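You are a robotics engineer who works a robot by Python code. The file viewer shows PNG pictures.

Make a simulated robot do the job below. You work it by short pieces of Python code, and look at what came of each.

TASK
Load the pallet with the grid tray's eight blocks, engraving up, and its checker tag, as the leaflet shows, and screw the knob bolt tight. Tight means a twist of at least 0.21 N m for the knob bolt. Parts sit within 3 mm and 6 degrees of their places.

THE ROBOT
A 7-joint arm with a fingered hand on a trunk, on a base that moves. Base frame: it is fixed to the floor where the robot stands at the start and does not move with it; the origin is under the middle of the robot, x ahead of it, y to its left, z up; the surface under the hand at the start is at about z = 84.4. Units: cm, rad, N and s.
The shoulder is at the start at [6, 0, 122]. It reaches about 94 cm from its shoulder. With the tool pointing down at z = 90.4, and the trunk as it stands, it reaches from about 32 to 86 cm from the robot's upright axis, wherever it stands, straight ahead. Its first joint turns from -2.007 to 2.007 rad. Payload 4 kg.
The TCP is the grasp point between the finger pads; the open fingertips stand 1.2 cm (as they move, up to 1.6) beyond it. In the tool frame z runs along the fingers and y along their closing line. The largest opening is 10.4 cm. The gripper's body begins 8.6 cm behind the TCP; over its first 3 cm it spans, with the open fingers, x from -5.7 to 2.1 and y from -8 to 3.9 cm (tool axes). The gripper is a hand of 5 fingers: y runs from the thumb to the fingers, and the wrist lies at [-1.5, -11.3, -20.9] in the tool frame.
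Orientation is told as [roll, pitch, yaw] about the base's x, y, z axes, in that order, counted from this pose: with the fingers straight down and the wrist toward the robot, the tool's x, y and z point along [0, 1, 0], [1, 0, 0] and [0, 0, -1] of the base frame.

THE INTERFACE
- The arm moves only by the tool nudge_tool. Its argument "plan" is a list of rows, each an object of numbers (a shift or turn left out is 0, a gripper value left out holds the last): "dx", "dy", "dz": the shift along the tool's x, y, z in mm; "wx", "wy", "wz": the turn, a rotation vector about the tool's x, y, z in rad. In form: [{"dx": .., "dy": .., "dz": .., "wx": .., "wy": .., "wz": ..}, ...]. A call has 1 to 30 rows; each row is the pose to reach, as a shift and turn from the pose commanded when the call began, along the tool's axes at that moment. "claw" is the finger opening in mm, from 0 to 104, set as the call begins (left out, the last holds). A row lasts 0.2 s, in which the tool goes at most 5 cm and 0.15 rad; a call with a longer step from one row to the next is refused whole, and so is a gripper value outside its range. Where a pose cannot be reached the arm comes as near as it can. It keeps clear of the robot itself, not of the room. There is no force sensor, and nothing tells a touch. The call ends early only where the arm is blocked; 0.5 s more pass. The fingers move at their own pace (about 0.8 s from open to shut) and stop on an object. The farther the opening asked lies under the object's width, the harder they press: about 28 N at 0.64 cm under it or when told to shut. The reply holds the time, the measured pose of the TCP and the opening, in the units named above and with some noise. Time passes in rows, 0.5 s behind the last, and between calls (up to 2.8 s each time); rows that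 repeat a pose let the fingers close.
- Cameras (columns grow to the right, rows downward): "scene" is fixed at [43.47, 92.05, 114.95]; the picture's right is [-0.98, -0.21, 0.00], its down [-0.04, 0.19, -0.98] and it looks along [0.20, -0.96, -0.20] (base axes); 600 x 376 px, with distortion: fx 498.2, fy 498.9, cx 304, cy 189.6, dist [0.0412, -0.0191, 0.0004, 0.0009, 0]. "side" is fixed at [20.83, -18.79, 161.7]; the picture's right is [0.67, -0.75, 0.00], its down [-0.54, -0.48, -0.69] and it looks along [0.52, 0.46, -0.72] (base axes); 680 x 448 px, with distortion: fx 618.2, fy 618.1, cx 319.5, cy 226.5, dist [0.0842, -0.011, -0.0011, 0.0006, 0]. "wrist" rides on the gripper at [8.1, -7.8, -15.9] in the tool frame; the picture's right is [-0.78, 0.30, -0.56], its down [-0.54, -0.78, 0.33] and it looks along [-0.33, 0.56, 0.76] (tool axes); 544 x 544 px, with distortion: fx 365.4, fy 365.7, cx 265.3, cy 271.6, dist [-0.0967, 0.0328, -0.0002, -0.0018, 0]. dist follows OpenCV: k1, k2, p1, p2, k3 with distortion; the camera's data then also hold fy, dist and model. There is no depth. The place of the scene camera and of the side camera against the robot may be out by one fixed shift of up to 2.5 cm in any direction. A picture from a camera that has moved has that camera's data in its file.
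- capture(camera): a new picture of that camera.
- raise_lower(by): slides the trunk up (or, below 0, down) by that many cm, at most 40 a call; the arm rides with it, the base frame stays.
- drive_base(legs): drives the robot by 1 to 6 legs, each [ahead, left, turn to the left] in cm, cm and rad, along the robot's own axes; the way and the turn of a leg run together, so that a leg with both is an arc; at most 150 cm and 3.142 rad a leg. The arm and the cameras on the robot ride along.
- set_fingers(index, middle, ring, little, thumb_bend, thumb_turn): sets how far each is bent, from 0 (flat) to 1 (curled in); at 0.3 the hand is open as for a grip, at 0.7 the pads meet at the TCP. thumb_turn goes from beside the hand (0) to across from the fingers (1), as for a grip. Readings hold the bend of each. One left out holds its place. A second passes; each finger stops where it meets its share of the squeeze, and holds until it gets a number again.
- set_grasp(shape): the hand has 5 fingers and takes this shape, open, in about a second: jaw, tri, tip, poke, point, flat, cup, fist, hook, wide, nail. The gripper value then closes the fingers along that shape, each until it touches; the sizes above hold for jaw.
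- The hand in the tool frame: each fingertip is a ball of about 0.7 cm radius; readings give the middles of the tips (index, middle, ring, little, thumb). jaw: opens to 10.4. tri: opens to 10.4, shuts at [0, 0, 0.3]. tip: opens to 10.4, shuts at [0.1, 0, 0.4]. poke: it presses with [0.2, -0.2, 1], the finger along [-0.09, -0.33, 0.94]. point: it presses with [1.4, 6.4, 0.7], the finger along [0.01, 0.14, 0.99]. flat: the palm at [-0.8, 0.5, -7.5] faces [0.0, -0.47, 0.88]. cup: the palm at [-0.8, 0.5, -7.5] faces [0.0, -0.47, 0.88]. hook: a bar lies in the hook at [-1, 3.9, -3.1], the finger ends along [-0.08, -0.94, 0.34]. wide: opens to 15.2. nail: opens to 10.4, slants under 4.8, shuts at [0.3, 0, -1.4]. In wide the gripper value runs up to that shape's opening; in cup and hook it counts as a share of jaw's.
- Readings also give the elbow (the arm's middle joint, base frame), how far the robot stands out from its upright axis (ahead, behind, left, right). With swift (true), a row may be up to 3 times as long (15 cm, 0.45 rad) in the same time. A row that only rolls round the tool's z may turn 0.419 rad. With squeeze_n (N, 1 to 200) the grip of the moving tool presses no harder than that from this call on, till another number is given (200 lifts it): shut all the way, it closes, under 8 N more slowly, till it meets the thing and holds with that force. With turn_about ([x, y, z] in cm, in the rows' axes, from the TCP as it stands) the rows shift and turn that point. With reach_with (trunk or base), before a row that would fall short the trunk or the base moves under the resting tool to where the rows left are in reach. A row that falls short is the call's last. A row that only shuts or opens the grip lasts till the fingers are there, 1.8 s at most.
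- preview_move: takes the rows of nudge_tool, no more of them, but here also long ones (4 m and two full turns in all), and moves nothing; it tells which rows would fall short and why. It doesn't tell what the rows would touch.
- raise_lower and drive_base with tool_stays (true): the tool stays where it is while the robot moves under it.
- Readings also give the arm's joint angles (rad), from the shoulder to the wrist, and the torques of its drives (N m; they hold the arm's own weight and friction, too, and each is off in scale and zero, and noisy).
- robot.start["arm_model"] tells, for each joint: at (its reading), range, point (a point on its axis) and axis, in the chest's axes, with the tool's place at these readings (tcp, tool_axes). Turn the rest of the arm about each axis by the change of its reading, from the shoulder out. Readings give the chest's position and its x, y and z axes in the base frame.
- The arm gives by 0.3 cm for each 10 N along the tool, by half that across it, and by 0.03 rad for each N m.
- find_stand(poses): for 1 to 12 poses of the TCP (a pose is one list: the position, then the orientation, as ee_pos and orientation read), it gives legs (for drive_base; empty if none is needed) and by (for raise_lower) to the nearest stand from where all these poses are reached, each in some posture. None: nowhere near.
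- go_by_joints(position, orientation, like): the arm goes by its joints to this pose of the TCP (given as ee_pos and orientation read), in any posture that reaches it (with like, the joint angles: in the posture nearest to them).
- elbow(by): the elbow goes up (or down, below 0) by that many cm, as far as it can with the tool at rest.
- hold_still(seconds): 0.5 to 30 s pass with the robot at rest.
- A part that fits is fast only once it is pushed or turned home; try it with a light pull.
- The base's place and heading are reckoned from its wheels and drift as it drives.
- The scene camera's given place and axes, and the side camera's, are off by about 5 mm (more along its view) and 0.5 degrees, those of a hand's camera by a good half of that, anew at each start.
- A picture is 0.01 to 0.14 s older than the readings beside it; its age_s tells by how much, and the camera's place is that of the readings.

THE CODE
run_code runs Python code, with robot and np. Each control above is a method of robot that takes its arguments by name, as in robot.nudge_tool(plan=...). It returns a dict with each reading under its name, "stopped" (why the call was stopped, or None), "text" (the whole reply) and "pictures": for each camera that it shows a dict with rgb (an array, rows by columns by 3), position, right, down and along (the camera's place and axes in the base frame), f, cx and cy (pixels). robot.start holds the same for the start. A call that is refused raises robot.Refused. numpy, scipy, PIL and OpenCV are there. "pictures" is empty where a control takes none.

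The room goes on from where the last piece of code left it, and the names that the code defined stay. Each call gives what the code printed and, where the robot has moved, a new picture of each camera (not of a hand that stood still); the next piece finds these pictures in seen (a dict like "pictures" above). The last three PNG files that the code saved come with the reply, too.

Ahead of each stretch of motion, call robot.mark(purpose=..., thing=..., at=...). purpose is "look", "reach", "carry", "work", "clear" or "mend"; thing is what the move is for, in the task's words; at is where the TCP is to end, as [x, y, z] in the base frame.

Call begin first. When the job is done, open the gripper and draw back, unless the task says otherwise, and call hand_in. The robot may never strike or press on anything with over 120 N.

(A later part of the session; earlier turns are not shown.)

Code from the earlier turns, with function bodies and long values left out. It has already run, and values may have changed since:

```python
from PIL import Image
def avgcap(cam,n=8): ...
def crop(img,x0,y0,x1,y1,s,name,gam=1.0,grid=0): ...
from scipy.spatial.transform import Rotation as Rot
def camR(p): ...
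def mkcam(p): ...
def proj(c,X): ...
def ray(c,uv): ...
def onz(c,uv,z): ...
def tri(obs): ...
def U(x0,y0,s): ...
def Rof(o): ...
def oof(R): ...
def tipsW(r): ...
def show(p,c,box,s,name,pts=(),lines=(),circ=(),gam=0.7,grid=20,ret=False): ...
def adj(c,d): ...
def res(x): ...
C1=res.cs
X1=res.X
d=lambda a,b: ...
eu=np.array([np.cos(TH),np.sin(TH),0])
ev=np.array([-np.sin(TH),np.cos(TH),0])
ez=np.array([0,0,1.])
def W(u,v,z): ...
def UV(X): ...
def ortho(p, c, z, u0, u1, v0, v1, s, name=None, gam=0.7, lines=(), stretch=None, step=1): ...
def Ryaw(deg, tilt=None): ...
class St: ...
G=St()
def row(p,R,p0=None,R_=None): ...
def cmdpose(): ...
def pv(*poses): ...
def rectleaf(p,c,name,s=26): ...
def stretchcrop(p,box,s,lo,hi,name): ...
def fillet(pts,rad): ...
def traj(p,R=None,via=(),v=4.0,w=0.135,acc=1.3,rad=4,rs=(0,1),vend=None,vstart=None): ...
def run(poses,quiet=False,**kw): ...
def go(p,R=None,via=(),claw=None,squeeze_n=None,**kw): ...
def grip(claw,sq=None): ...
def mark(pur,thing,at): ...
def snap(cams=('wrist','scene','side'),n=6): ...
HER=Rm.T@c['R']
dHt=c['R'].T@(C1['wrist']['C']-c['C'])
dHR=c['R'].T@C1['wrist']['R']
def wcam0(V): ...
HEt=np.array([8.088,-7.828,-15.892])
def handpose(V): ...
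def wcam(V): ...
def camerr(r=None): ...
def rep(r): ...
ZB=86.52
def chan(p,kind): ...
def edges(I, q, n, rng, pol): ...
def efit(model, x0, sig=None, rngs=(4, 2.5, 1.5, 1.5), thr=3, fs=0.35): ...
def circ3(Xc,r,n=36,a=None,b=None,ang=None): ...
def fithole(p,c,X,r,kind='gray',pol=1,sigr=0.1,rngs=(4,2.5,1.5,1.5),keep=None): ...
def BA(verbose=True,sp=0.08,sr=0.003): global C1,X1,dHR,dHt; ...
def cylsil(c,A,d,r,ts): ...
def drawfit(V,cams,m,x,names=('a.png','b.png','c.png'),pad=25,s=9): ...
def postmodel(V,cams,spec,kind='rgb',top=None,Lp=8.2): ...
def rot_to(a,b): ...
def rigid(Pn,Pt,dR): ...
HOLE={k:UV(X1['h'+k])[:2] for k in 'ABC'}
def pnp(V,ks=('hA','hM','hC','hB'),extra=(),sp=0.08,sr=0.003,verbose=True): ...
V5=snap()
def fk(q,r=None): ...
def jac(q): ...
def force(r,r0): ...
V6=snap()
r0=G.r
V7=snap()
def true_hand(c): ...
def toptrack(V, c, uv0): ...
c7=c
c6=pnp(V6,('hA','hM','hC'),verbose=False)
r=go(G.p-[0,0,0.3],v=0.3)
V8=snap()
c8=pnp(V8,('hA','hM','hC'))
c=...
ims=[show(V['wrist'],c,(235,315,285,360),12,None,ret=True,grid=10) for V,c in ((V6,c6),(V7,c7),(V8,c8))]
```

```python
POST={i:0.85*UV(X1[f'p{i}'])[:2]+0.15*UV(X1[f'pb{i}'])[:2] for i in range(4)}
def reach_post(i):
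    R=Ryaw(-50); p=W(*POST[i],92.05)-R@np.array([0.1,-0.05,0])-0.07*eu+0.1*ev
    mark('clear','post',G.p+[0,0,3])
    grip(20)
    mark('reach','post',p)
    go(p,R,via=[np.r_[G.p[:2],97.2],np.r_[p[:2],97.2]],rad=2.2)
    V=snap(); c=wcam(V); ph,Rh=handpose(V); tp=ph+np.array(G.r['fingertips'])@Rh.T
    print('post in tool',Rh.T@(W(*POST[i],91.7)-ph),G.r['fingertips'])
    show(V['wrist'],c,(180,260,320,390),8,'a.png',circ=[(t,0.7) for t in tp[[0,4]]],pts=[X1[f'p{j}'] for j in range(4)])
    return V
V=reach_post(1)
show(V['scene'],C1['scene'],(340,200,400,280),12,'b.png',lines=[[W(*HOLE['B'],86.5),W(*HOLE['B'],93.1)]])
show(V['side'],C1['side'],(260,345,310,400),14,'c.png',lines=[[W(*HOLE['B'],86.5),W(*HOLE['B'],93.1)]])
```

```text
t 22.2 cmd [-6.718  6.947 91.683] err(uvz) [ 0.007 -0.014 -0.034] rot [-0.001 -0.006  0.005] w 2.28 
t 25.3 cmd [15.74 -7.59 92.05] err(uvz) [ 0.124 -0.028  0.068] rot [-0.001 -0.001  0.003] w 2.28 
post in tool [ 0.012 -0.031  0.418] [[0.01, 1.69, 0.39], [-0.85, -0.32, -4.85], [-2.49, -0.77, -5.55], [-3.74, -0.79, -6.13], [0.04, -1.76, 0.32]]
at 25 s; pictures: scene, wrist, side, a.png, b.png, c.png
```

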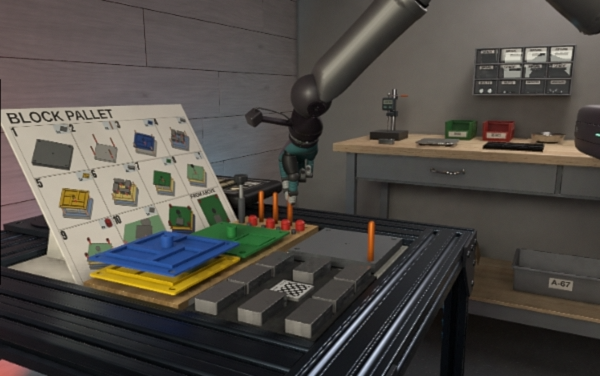

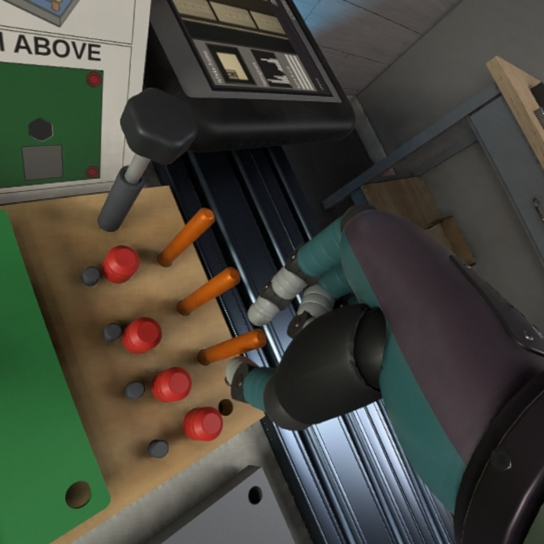

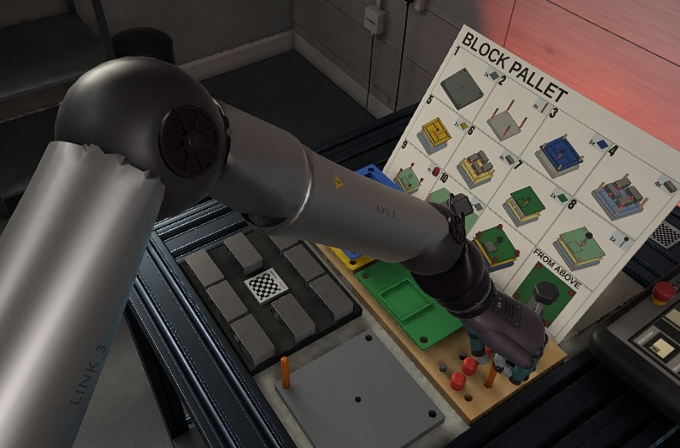

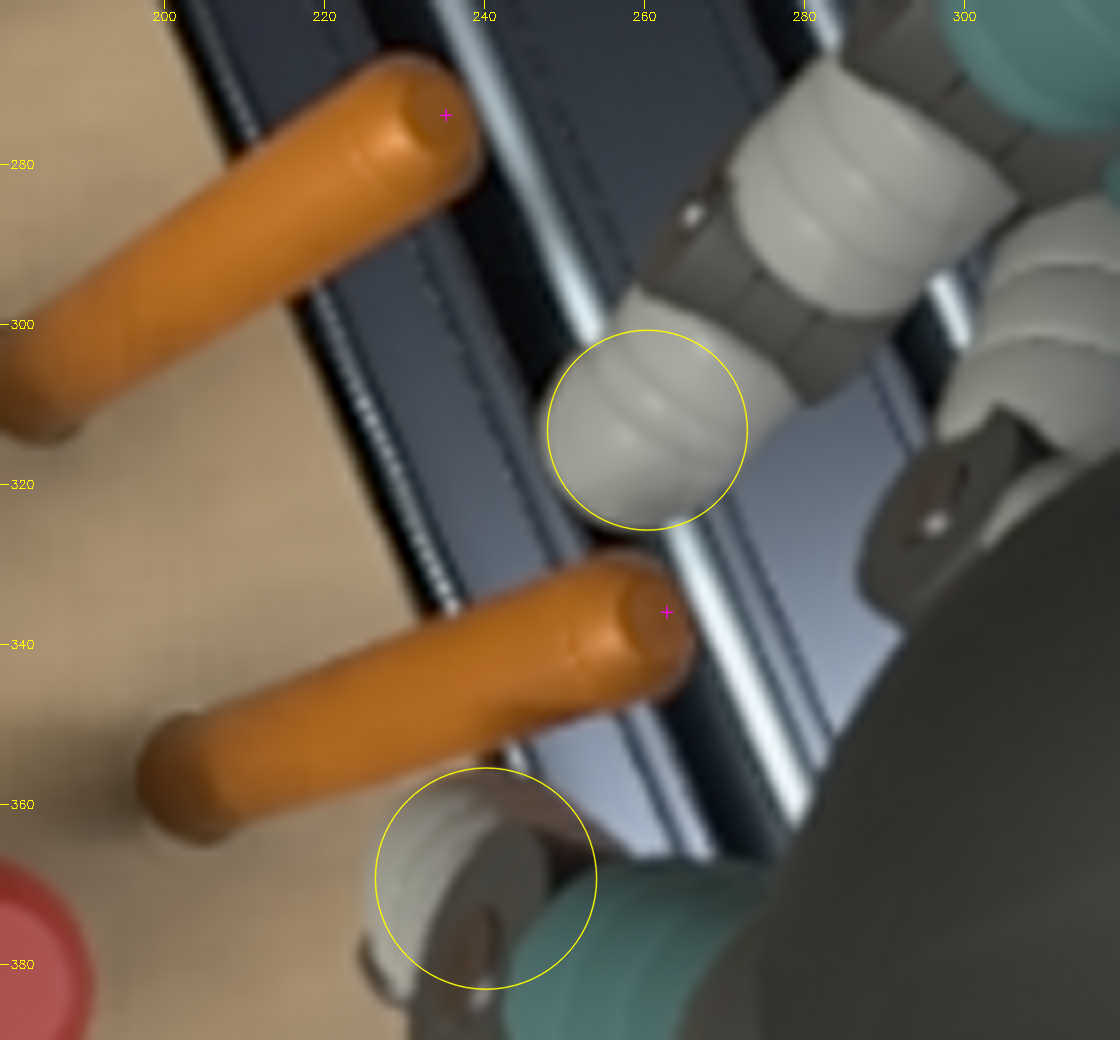

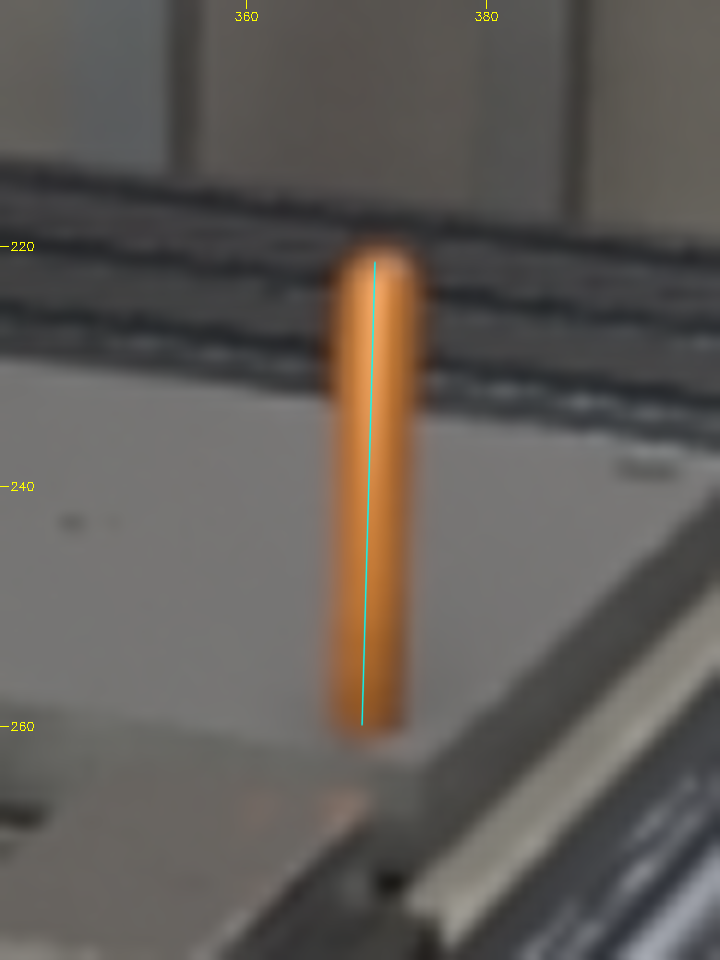

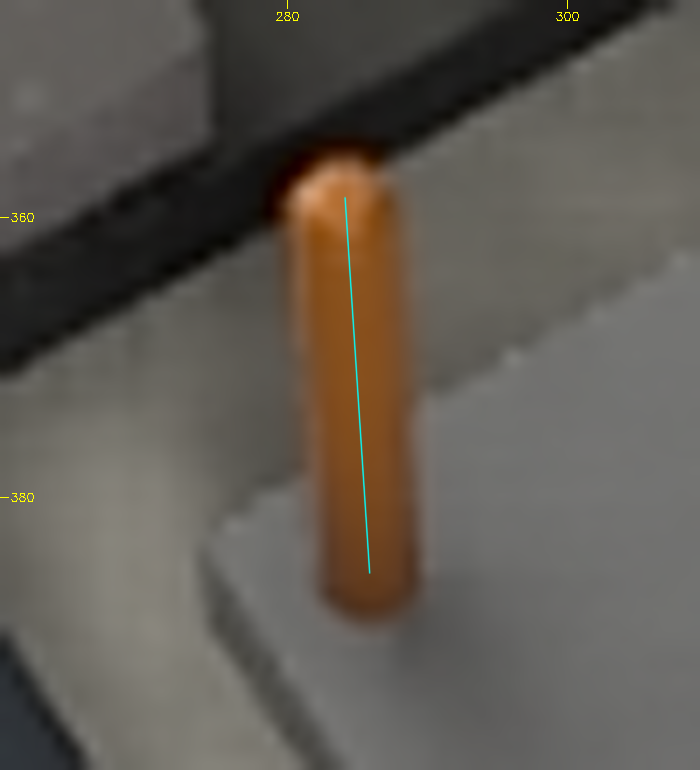

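```python
Rins=V5['R'].copy(); offins=V5['p']-W(*HOLE['B'],86.8)
def meas_post(V,h,z0,ks,side=2.0):
    c=pnp(V,ks); cams={'wrist':c,'scene':C1['scene']}
    if side: cams['side']=C1['side']
    m=postmodel(V,cams,dict(wrist=3.8,scene=5,side=side),top=True)
    x=efit(m,[*HOLE[h],z0,0,0,0.495,0.2,8.2],sig=[1,1,.3,1,1,.01,.02,.02],rngs=(5,3,2,1.5),thr=2); print(x,'foot-hole',x[:2]-HOLE[h],efit.info); drawfit(V,cams,m,x,pad=30)
    return x,c
def carry_post(h):
    r=grip(0,12); print(r['fingertips'])
    p=W(*HOLE[h],87.6)+offins
    mark('carry','post',W(*HOLE[h],92.1))
    r=go(p,Rins,via=[np.r_[G.p[:2],97.2],np.r_[p[:2],97.2]],rad=1.5,v=3.5,rs=(0.2,0.8)); print(r['fingertips'])
    return snap()
V=carry_post('A')
x,c=meas_post(V,'A',87.6,('hC',),side=0)
```

```text
t 27.0 cmd [15.74 -7.59 92.05] err(uvz) [ 0.11  -0.048  0.042] rot [-0.002 -0.001  0.003] w 0.83 
[[0.31, 0.82, 0.4], [-0.82, -0.3, -5.42], [-2.46, -0.7, -6.17], [-3.57, -0.77, -6.78], [0.0, -1.11, 0.18]]
t 29.5 cmd [ 6.931  6.903 94.983] err(uvz) [ 0.002 -0.058  0.115] rot [-0.    -0.004  0.002] w 0.8 
[[0.31, 0.82, 0.4], [-0.78, -0.2, -5.88], [-2.48, -0.4, -6.5], [-3.65, -0.58, -7.1], [0.34, -1.09, 0.21]]
hC [-0.214  0.166  0.   ] 0.52 (0.26, 15, 36)
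pnp [0. 0. 0. 0. 0. 0.] 0.0
[ 6.931  7.013 87.577  0.017 -0.002  0.483  0.2    8.2  ] foot-hole [0.098 0.256] (0.11, 78, 81)
at 29 s; pictures: scene, wrist, side, a.png, b.png
```

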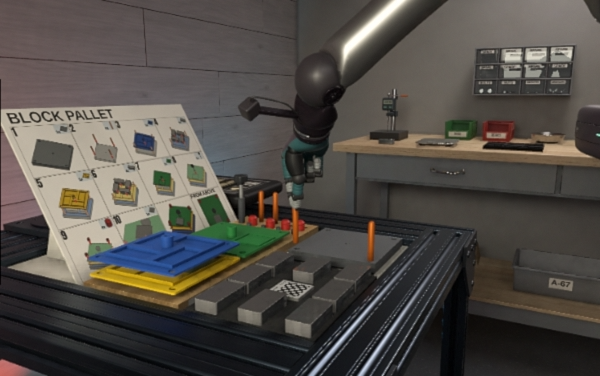

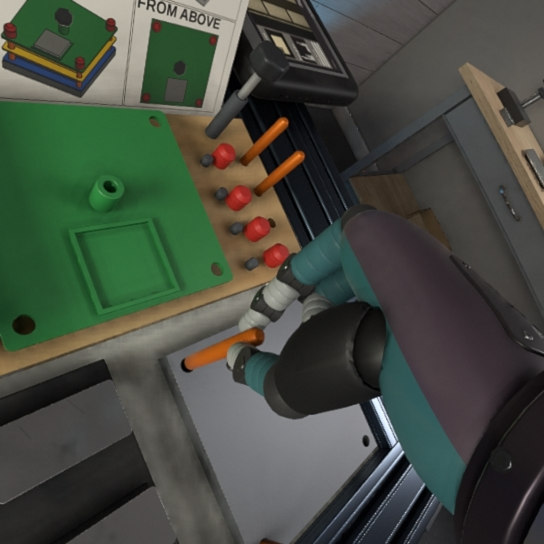

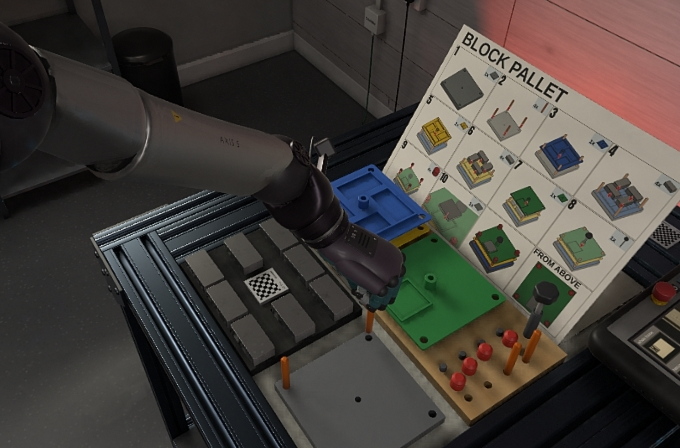

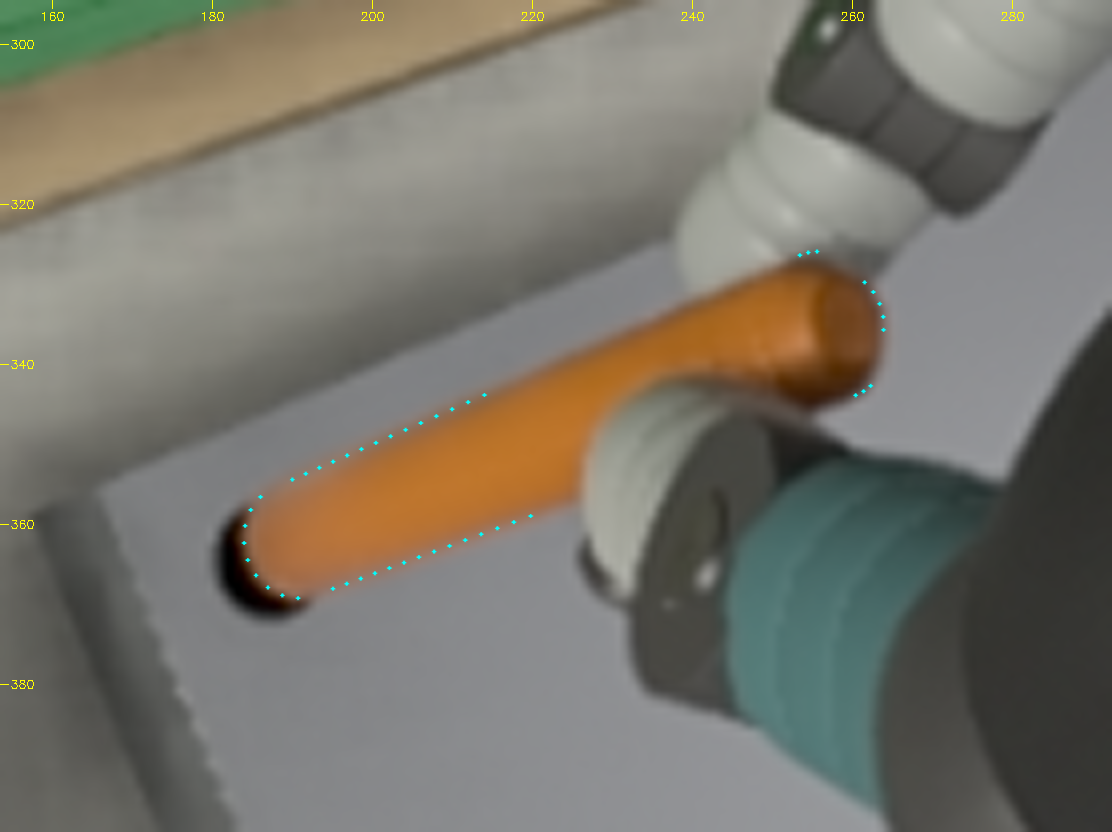

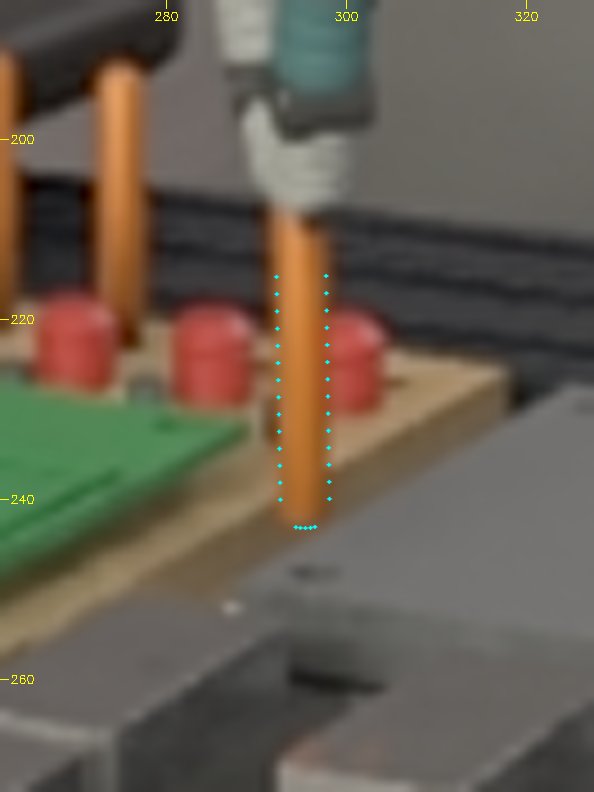

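```python
def hole_arc(V,h):
    c=wcam(V); X=W(*HOLE[h],ZB); dirc=(c['C']-X)*[1,1,0]; dirc/=np.linalg.norm(dirc)
    Xc,rr,uv,inf=fithole(V['wrist'],c,X,0.515,sigr=0.003,keep=lambda N:N@dirc>0.35,rngs=(3,1.5,1,1)); print('arc',UV(Xc)-UV(X),inf)
    return X,uv
def meas_post(V,h,z0,ks,side=2.0,zs=0.08):
    c=pnp(V,ks,extra=[hole_arc(V,h)]); cams={'wrist':c,'scene':C1['scene']}
    if side: cams['side']=C1['side']
    m=postmodel(V,cams,dict(wrist=3.8,scene=5,side=side),top=True)
    x=efit(m,[*HOLE[h],z0,0,0,0.495,0.2,8.2],sig=[1,1,zs,1,1,.01,.02,.02],rngs=(4,2,1.5,1.5),thr=2); print(x,'foot-hole',x[:2]-HOLE[h],efit.info); drawfit(V,cams,m,x,pad=30)
    return x,c
x,c=meas_post(V,'A',87.7,('hD',),side=2.5)
```

```text
arc [-0.011 -0.07   0.   ] (0.03, 14, 14)
hD [ 0.004 -0.094  0.   ] 0.5 (0.05, 36, 36)
pnp [ 0.032  0.041  0.009  0.001 -0.    -0.001] 0.3578728520660919
[ 6.94   7.136 87.695  0.018 -0.034  0.482  0.187  8.199] foot-hole [0.106 0.378] (0.13, 104, 118)
at 29 s; pictures: a.png, b.png, c.png
```

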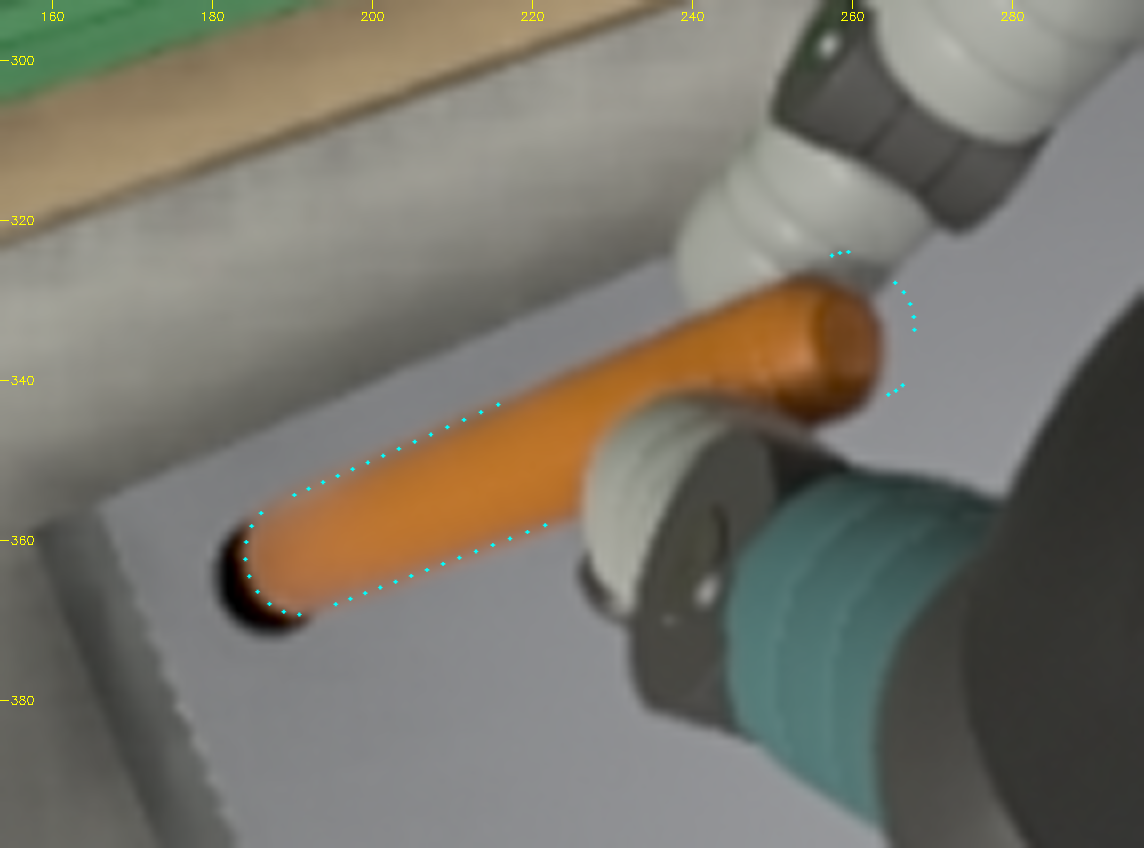

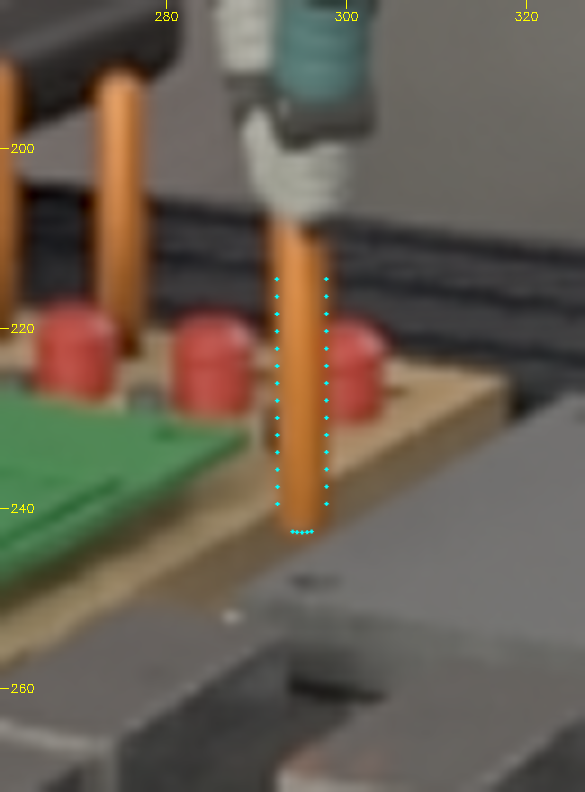

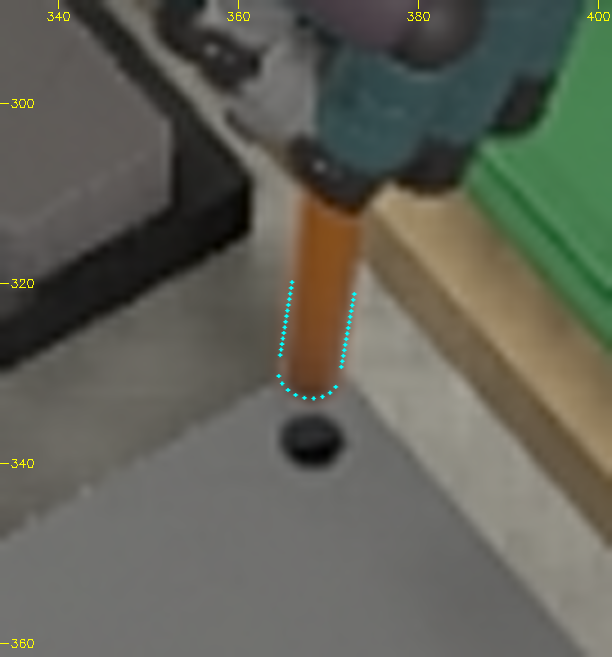

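```python
def insert_post(h,foot,tilt):
    Pn=W(*foot); dn=ez+tilt[0]*eu+tilt[1]*ev; dR=rot_to(dn,ez); r0=G.r
    ps=[rigid(Pn,W(*HOLE[h],z),dR) for z in (87.15,86.8,86.55,86.25,85.85,85.4,85.0,84.75,84.6)]
    mark('work','post',ps[-1][0])
    r=run(ps); print(r['fingertips'],force(r,r0)[0])
    V=snap(); c=wcam(V)
    show(V['wrist'],c,(160,290,290,400),8,'a.png',lines=[[W(*HOLE[h],86.5),W(*HOLE[h],93.15)]])
    q=proj(C1['scene'],W(*HOLE[h],90)); show(V['scene'],C1['scene'],(q[0]-25,q[1]-35,q[0]+25,q[1]+35),10,'b.png',lines=[[W(*HOLE[h],86.5),W(*HOLE[h],93.15)]])
    return V
V=insert_post('A',(6.935,7.10,87.68),(0.015,-0.003))
```

```text
t 31.6 cmd [ 6.72   6.583 91.903] err(uvz) [-0.046 -0.186  0.371] rot [ 0.002 -0.008  0.005] w 0.79 
[[0.31, 0.82, 0.4], [-0.78, -0.2, -5.88], [-2.48, -0.4, -6.5], [-3.65, -0.58, -7.1], [0.29, -1.14, 0.17]] [ 1.571 -1.364 -6.02 ]
at 32 s; pictures: scene, wrist, side, a.png, b.png
```

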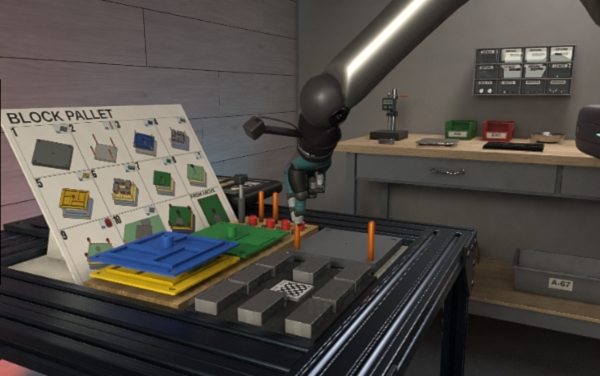

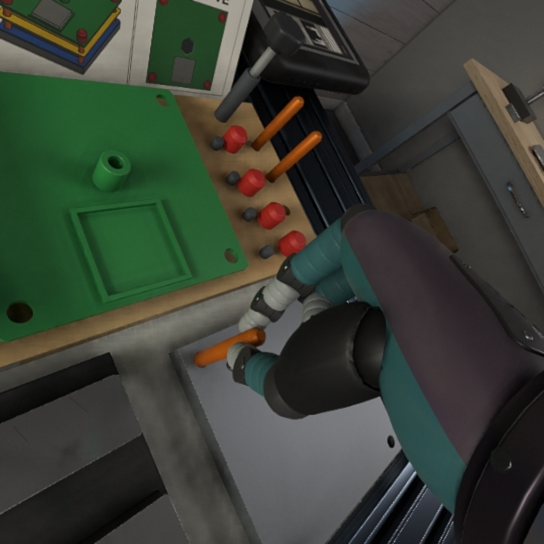

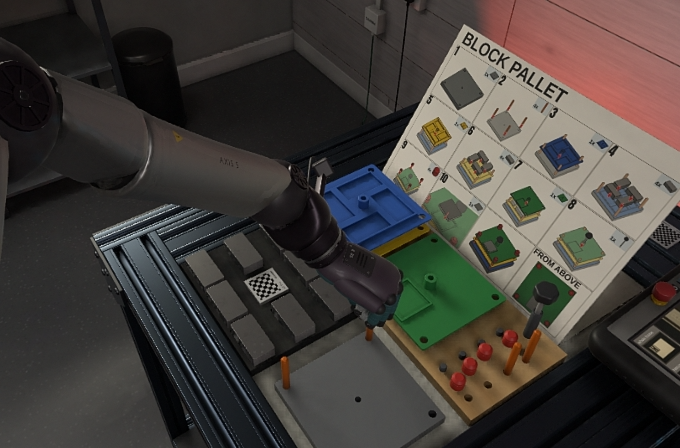

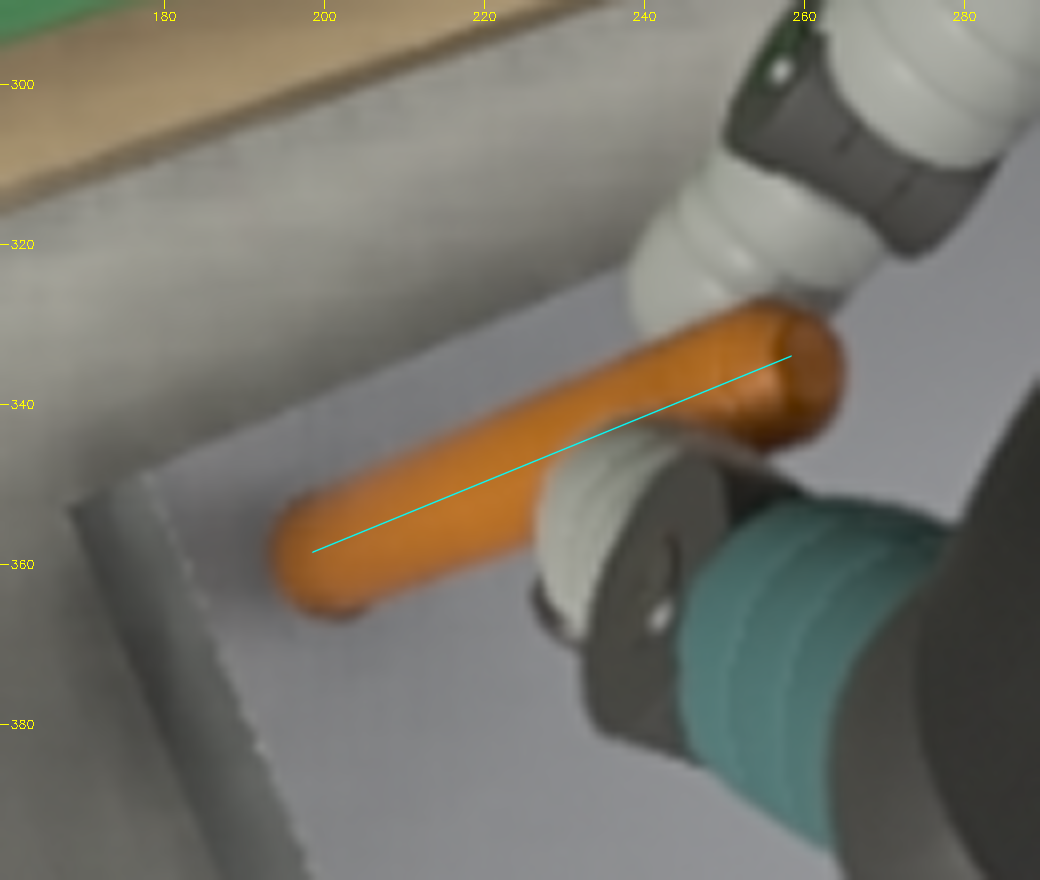

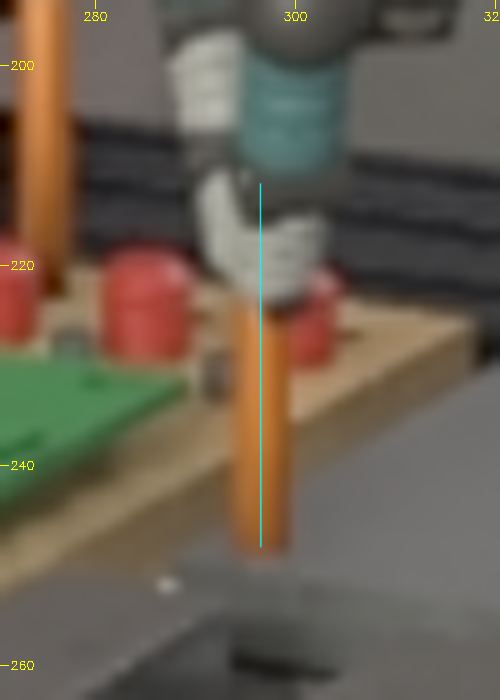

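```python
V=reach_post(2)
ph,Rh=handpose(V); off=Rh.T@(W(*POST[2],91.7)-ph); assert np.abs(off[:2]-[0.05,-0.05]).max()<0.2
show(V['scene'],C1['scene'],(270,195,400,280),9,'b.png',lines=[[W(*HOLE[h],86.5),W(*HOLE[h],93.15)] for h in 'AB'])
offins=offins+(-0.05*eu-0.15*ev)
V=carry_post('D')
def meas_post(V,h,z0,ks,side=2.0,zs=0.08):
    c=pnp(V,ks,extra=[hole_arc(V,h)]); cams={'wrist':c,'scene':C1['scene']}
    if side: cams['side']=C1['side']
    m=postmodel(V,cams,dict(wrist=3.8,scene=5,side=side),top=False)
    x=efit(m,[*HOLE[h],z0,0,0,0.495,0.2,8.2],sig=[1,1,zs,1,.01,.01,.02,.02],rngs=(4,2,1.5,1.5),thr=2)
    # the top end, from the orange outline in the wrist picture
    I=chan(V['wrist'],'orange'); M=(I>0.35*np.percentile(I[325:345,245:268],90)); yy,xx=np.nonzero(M[318:352,240:282]); xx=xx+240; yy=yy+318
    t=np.array([0.93,-0.37]); s=xx*t[0]+yy*t[1]; nn=-xx*t[1]+yy*t[0]; k=s>s.max()-5; uv=(s.max()+0.3-3.9)*t+nn[k].mean()*np.array([-t[1],t[0]])
    T=UV(onz(c,uv,x[2]+8.2)); x[3:5]=(T[:2]-x[:2])/8.2
    print(x,'foot-hole',x[:2]-HOLE[h],efit.info,uv); m=postmodel(V,cams,dict(wrist=3.8,scene=5,side=side),top=True); drawfit(V,cams,m,x,pad=30)
    return x,c
x,c=meas_post(V,'D',87.7,('hC',),side=0)
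```

```text
t 33.1 cmd [ 6.72   6.583 91.903] err(uvz) [ 0.093 -0.069  0.195] rot [ 0.003 -0.006  0.004] w 2.17 
t 35.7 cmd [19.241 -7.559 92.05 ] err(uvz) [0.045 0.046 0.012] rot [ 0.    -0.003 -0.   ] w 2.14 
post in tool [0.025 0.077 0.362] [[-0.01, 1.67, 0.41], [-1.0, -0.37, -4.87], [-2.57, -0.81, -5.62], [-3.58, -0.83, -6.17], [-0.01, -1.74, 0.21]]
t 37.4 cmd [19.241 -7.559 92.05 ] err(uvz) [ 0.018  0.036 -0.01 ] rot [-0.    -0.003 -0.   ] w 0.56 
[[0.07, 0.66, 0.39], [-0.9, -0.31, -5.36], [-2.55, -0.65, -6.25], [-3.61, -0.77, -6.79], [0.06, -1.18, 0.36]]
t 40.5 cmd [-6.831 -6.836 94.983] err(uvz) [-0.003 -0.137 -0.085] rot [ 0.004 -0.005  0.002] w 0.49 
[[0.15, 0.85, 0.34], [-0.8, -0.2, -5.87], [-2.51, -0.37, -6.59], [-3.68, -0.44, -7.11], [0.17, -1.03, 0.19]]
arc [0.054 0.064 0.   ] (0.01, 14, 14)
hC [0.028 0.051 0.   ] 0.51 (0.05, 36, 36)
pnp [-0.033 -0.005  0.037 -0.001  0.001  0.   ] 0.32881086266851245
[-7.367 -7.256 86.939  0.051 -0.006  0.496  0.205  8.2  ] foot-hole [-0.489 -0.425] (0.14, 61, 70) [261.717 336.901]
at 41 s; pictures: scene, wrist, side, a.png, b.png
```

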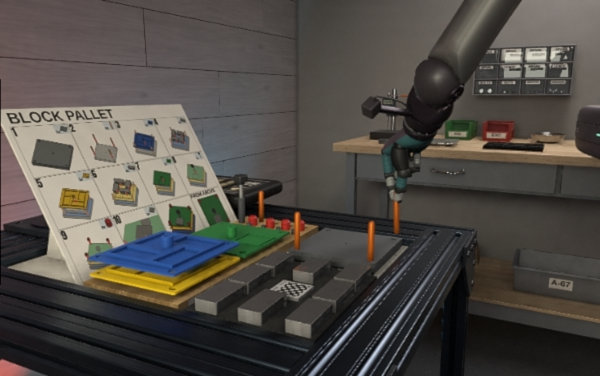

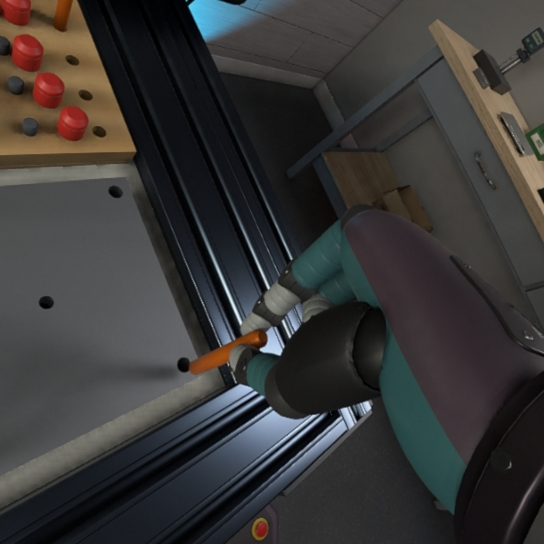

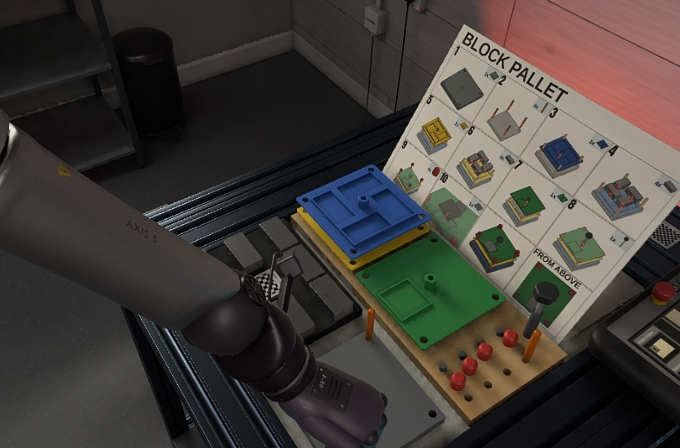

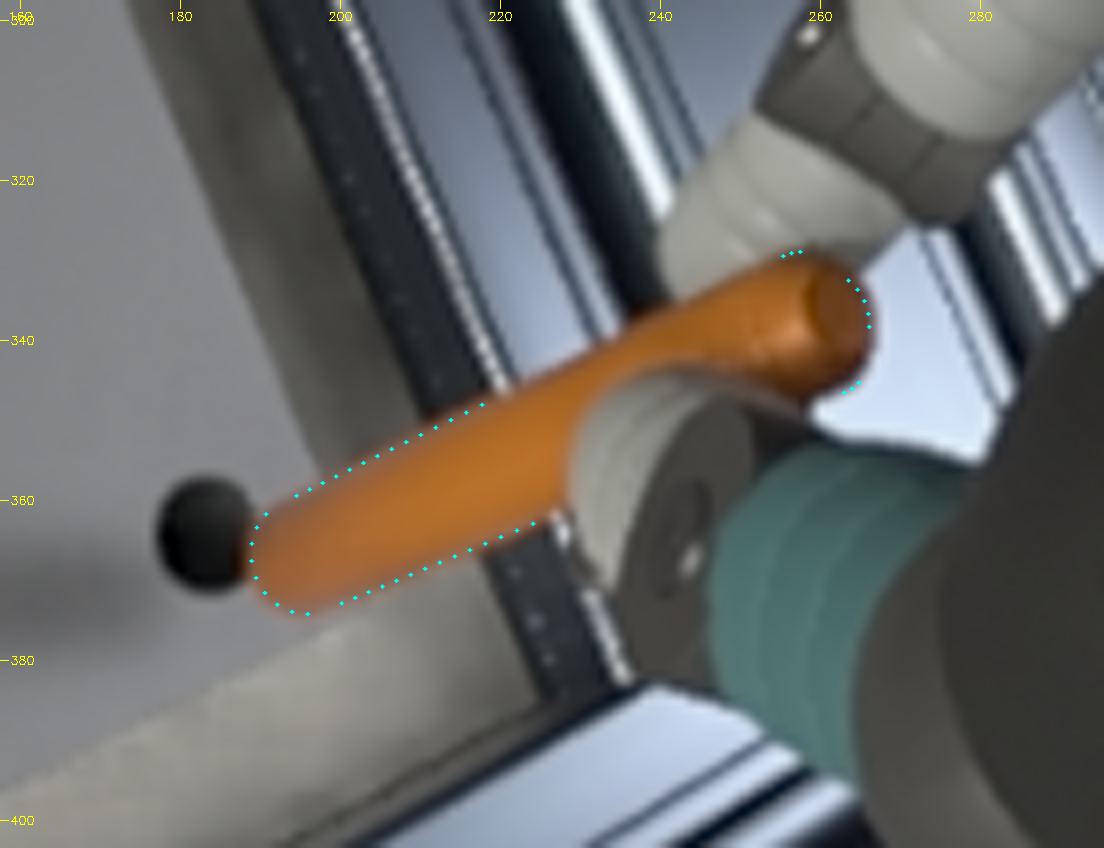

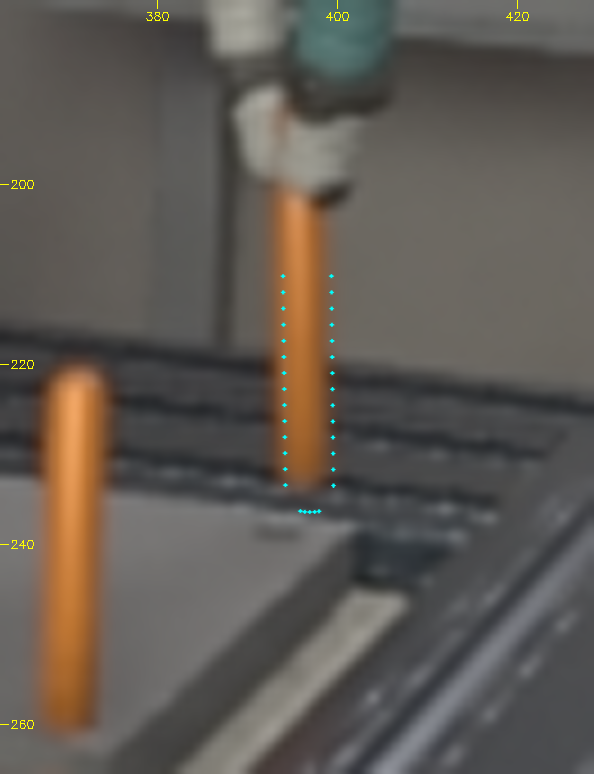

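```python
def postmodel(V,cams,spec,kind='rgb',top=None,Lp=8.2):
    Is={k:chan(V[k],'orange' if k=='scene' else kind) for k in cams}
    def m(x):
        A=W(x[0],x[1],x[2]); d=ez+x[3]*eu+x[4]*ev; d/=np.linalg.norm(d); out=[]
        for k,c in cams.items():
            out.append((Is[k],c,*cylsil(c,A,d,x[5],np.linspace(0.5,spec[k],14)),-1))
            v=A-c['C']; a=v-(v@d)*d; a/=np.linalg.norm(a); b=np.cross(d,a)
            if k=='scene': out.append((Is[k],c,*circ3(A,x[5]*0.6,a=-a,b=b,ang=np.linspace(-0.7,0.7,5))[:2],np.tile(-d,(5,1)),-1))
            else: out.append((Is[k],c,*circ3(A+x[6]*d,x[5],a=-a,b=b,ang=np.linspace(-1.2,1.2,9)),-1))
            if k=='wrist' and top:
                B=A+(x[7]-x[6])*d; v=B-c['C']; a=v-(v@d)*d; a/=np.linalg.norm(a); b=np.cross(d,a)
                out.append((Is[k],c,*circ3(B,x[5],a=a,b=b,ang=np.array([-1.6,-1.45,-1.3,1.3,1.45,1.6])),-1))
                out.append((Is[k],c,*circ3(A+x[7]*d,x[5]*0.6,a=a,b=b,ang=np.linspace(-0.6,0.6,5)),-1))
        return out
    return m
def meas_post(V,h,z0,ks,side=2.0,zs=0.01,x0=None):
    c=pnp(V,ks,extra=[hole_arc(V,h)]); cams={'wrist':c,'scene':C1['scene']}
    if side: cams['side']=C1['side']
    m=postmodel(V,cams,dict(wrist=3.8,scene=5,side=side),top=False)
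    x=efit(m,[*(HOLE[h] if x0 is None else x0),z0,0,0,0.495,0.2,8.2],sig=[1,1,zs,1,.01,.01,.01,.02],rngs=(5,3,2,1.5,1.5),thr=2)
    I=chan(V['wrist'],'orange'); M=(I>0.35*np.percentile(I[325:345,245:268],90)); yy,xx=np.nonzero(M[318:352,240:282]); xx=xx+240; yy=yy+318
    t=np.array([0.93,-0.37]); s=xx*t[0]+yy*t[1]; nn=-xx*t[1]+yy*t[0]; k=s>s.max()-5; uv=(s.max()+0.6-3.9)*t+nn[k].mean()*np.array([-t[1],t[0]])
    T=UV(onz(c,uv,x[2]+8.2)); x[3:5]=(T[:2]-x[:2])/8.2
    print(x,'foot-hole',x[:2]-HOLE[h],efit.info,uv); m=postmodel(V,cams,dict(wrist=3.8,scene=5,side=side),top=True); drawfit(V,cams,m,x,pad=30)
    return x,c
x,c=meas_post(V,'D',87.52,('hC','hM'),side=0,x0=(-7.25,-7.0))
```

```text
arc [0.054 0.064 0.   ] (0.01, 14, 14)
hC [0.028 0.051 0.   ] 0.51 (0.05, 36, 36)
hM [0.023 0.05  0.   ] 0.4 (0.04, 36, 36)
pnp [-0.012 -0.021  0.044 -0.     0.001 -0.   ] 0.8270871543698428
[-7.322 -6.92  87.527  0.051  0.007  0.493  0.201  8.2  ] foot-hole [-0.443 -0.088] (0.18, 70, 70) [261.996 336.79 ]
at 41 s; pictures: a.png, b.png
```

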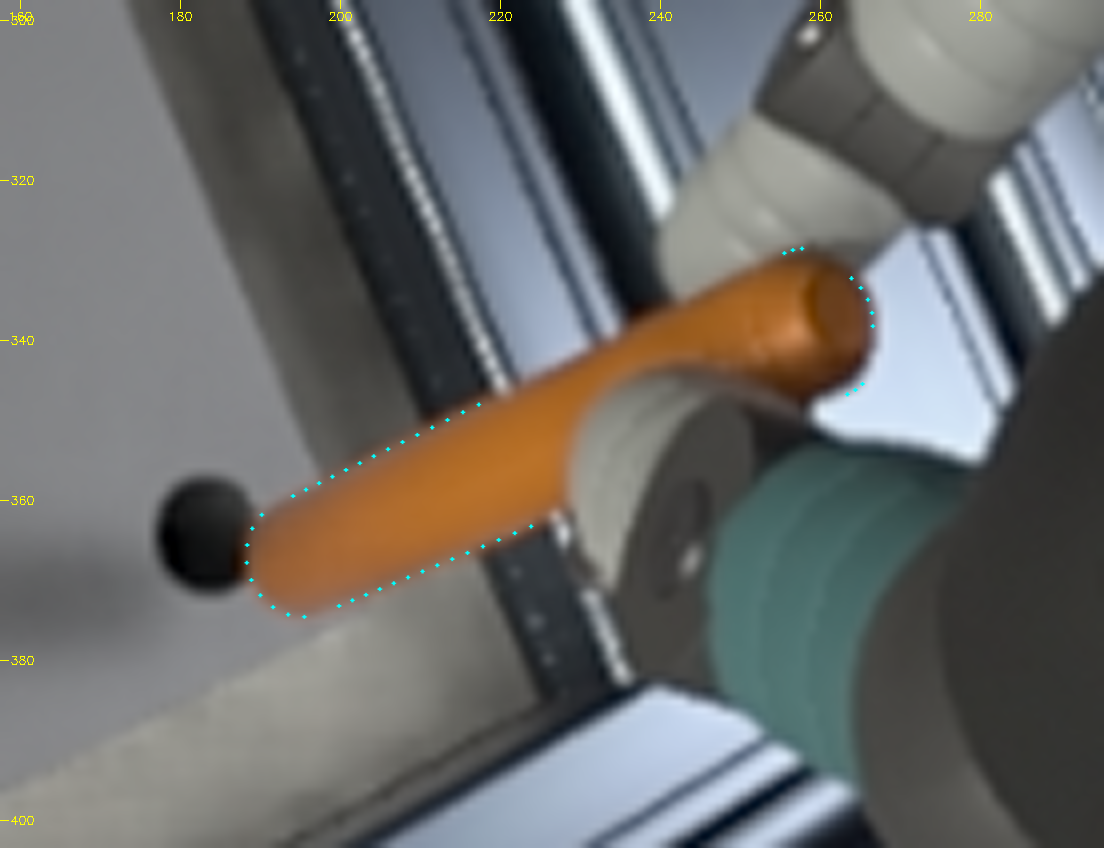

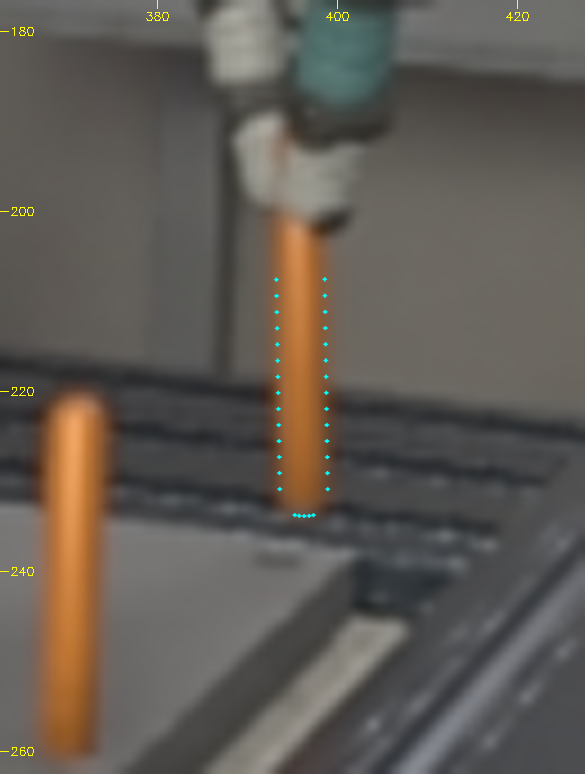

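```python
V=insert_post('D',x[:3],x[3:5])
```

```text
t 42.7 cmd [-6.771 -6.8   92.072] err(uvz) [ 0.061 -0.184  0.114] rot [ 0.001 -0.006  0.001] w 0.34 
[[0.15, 0.85, 0.34], [-0.8, -0.2, -5.87], [-2.51, -0.37, -6.59], [-3.68, -0.44, -7.11], [0.04, -1.09, 0.3]] [-1.72  -0.938 -3.749]
at 43 s; pictures: scene, wrist, side, a.png, b.png
```

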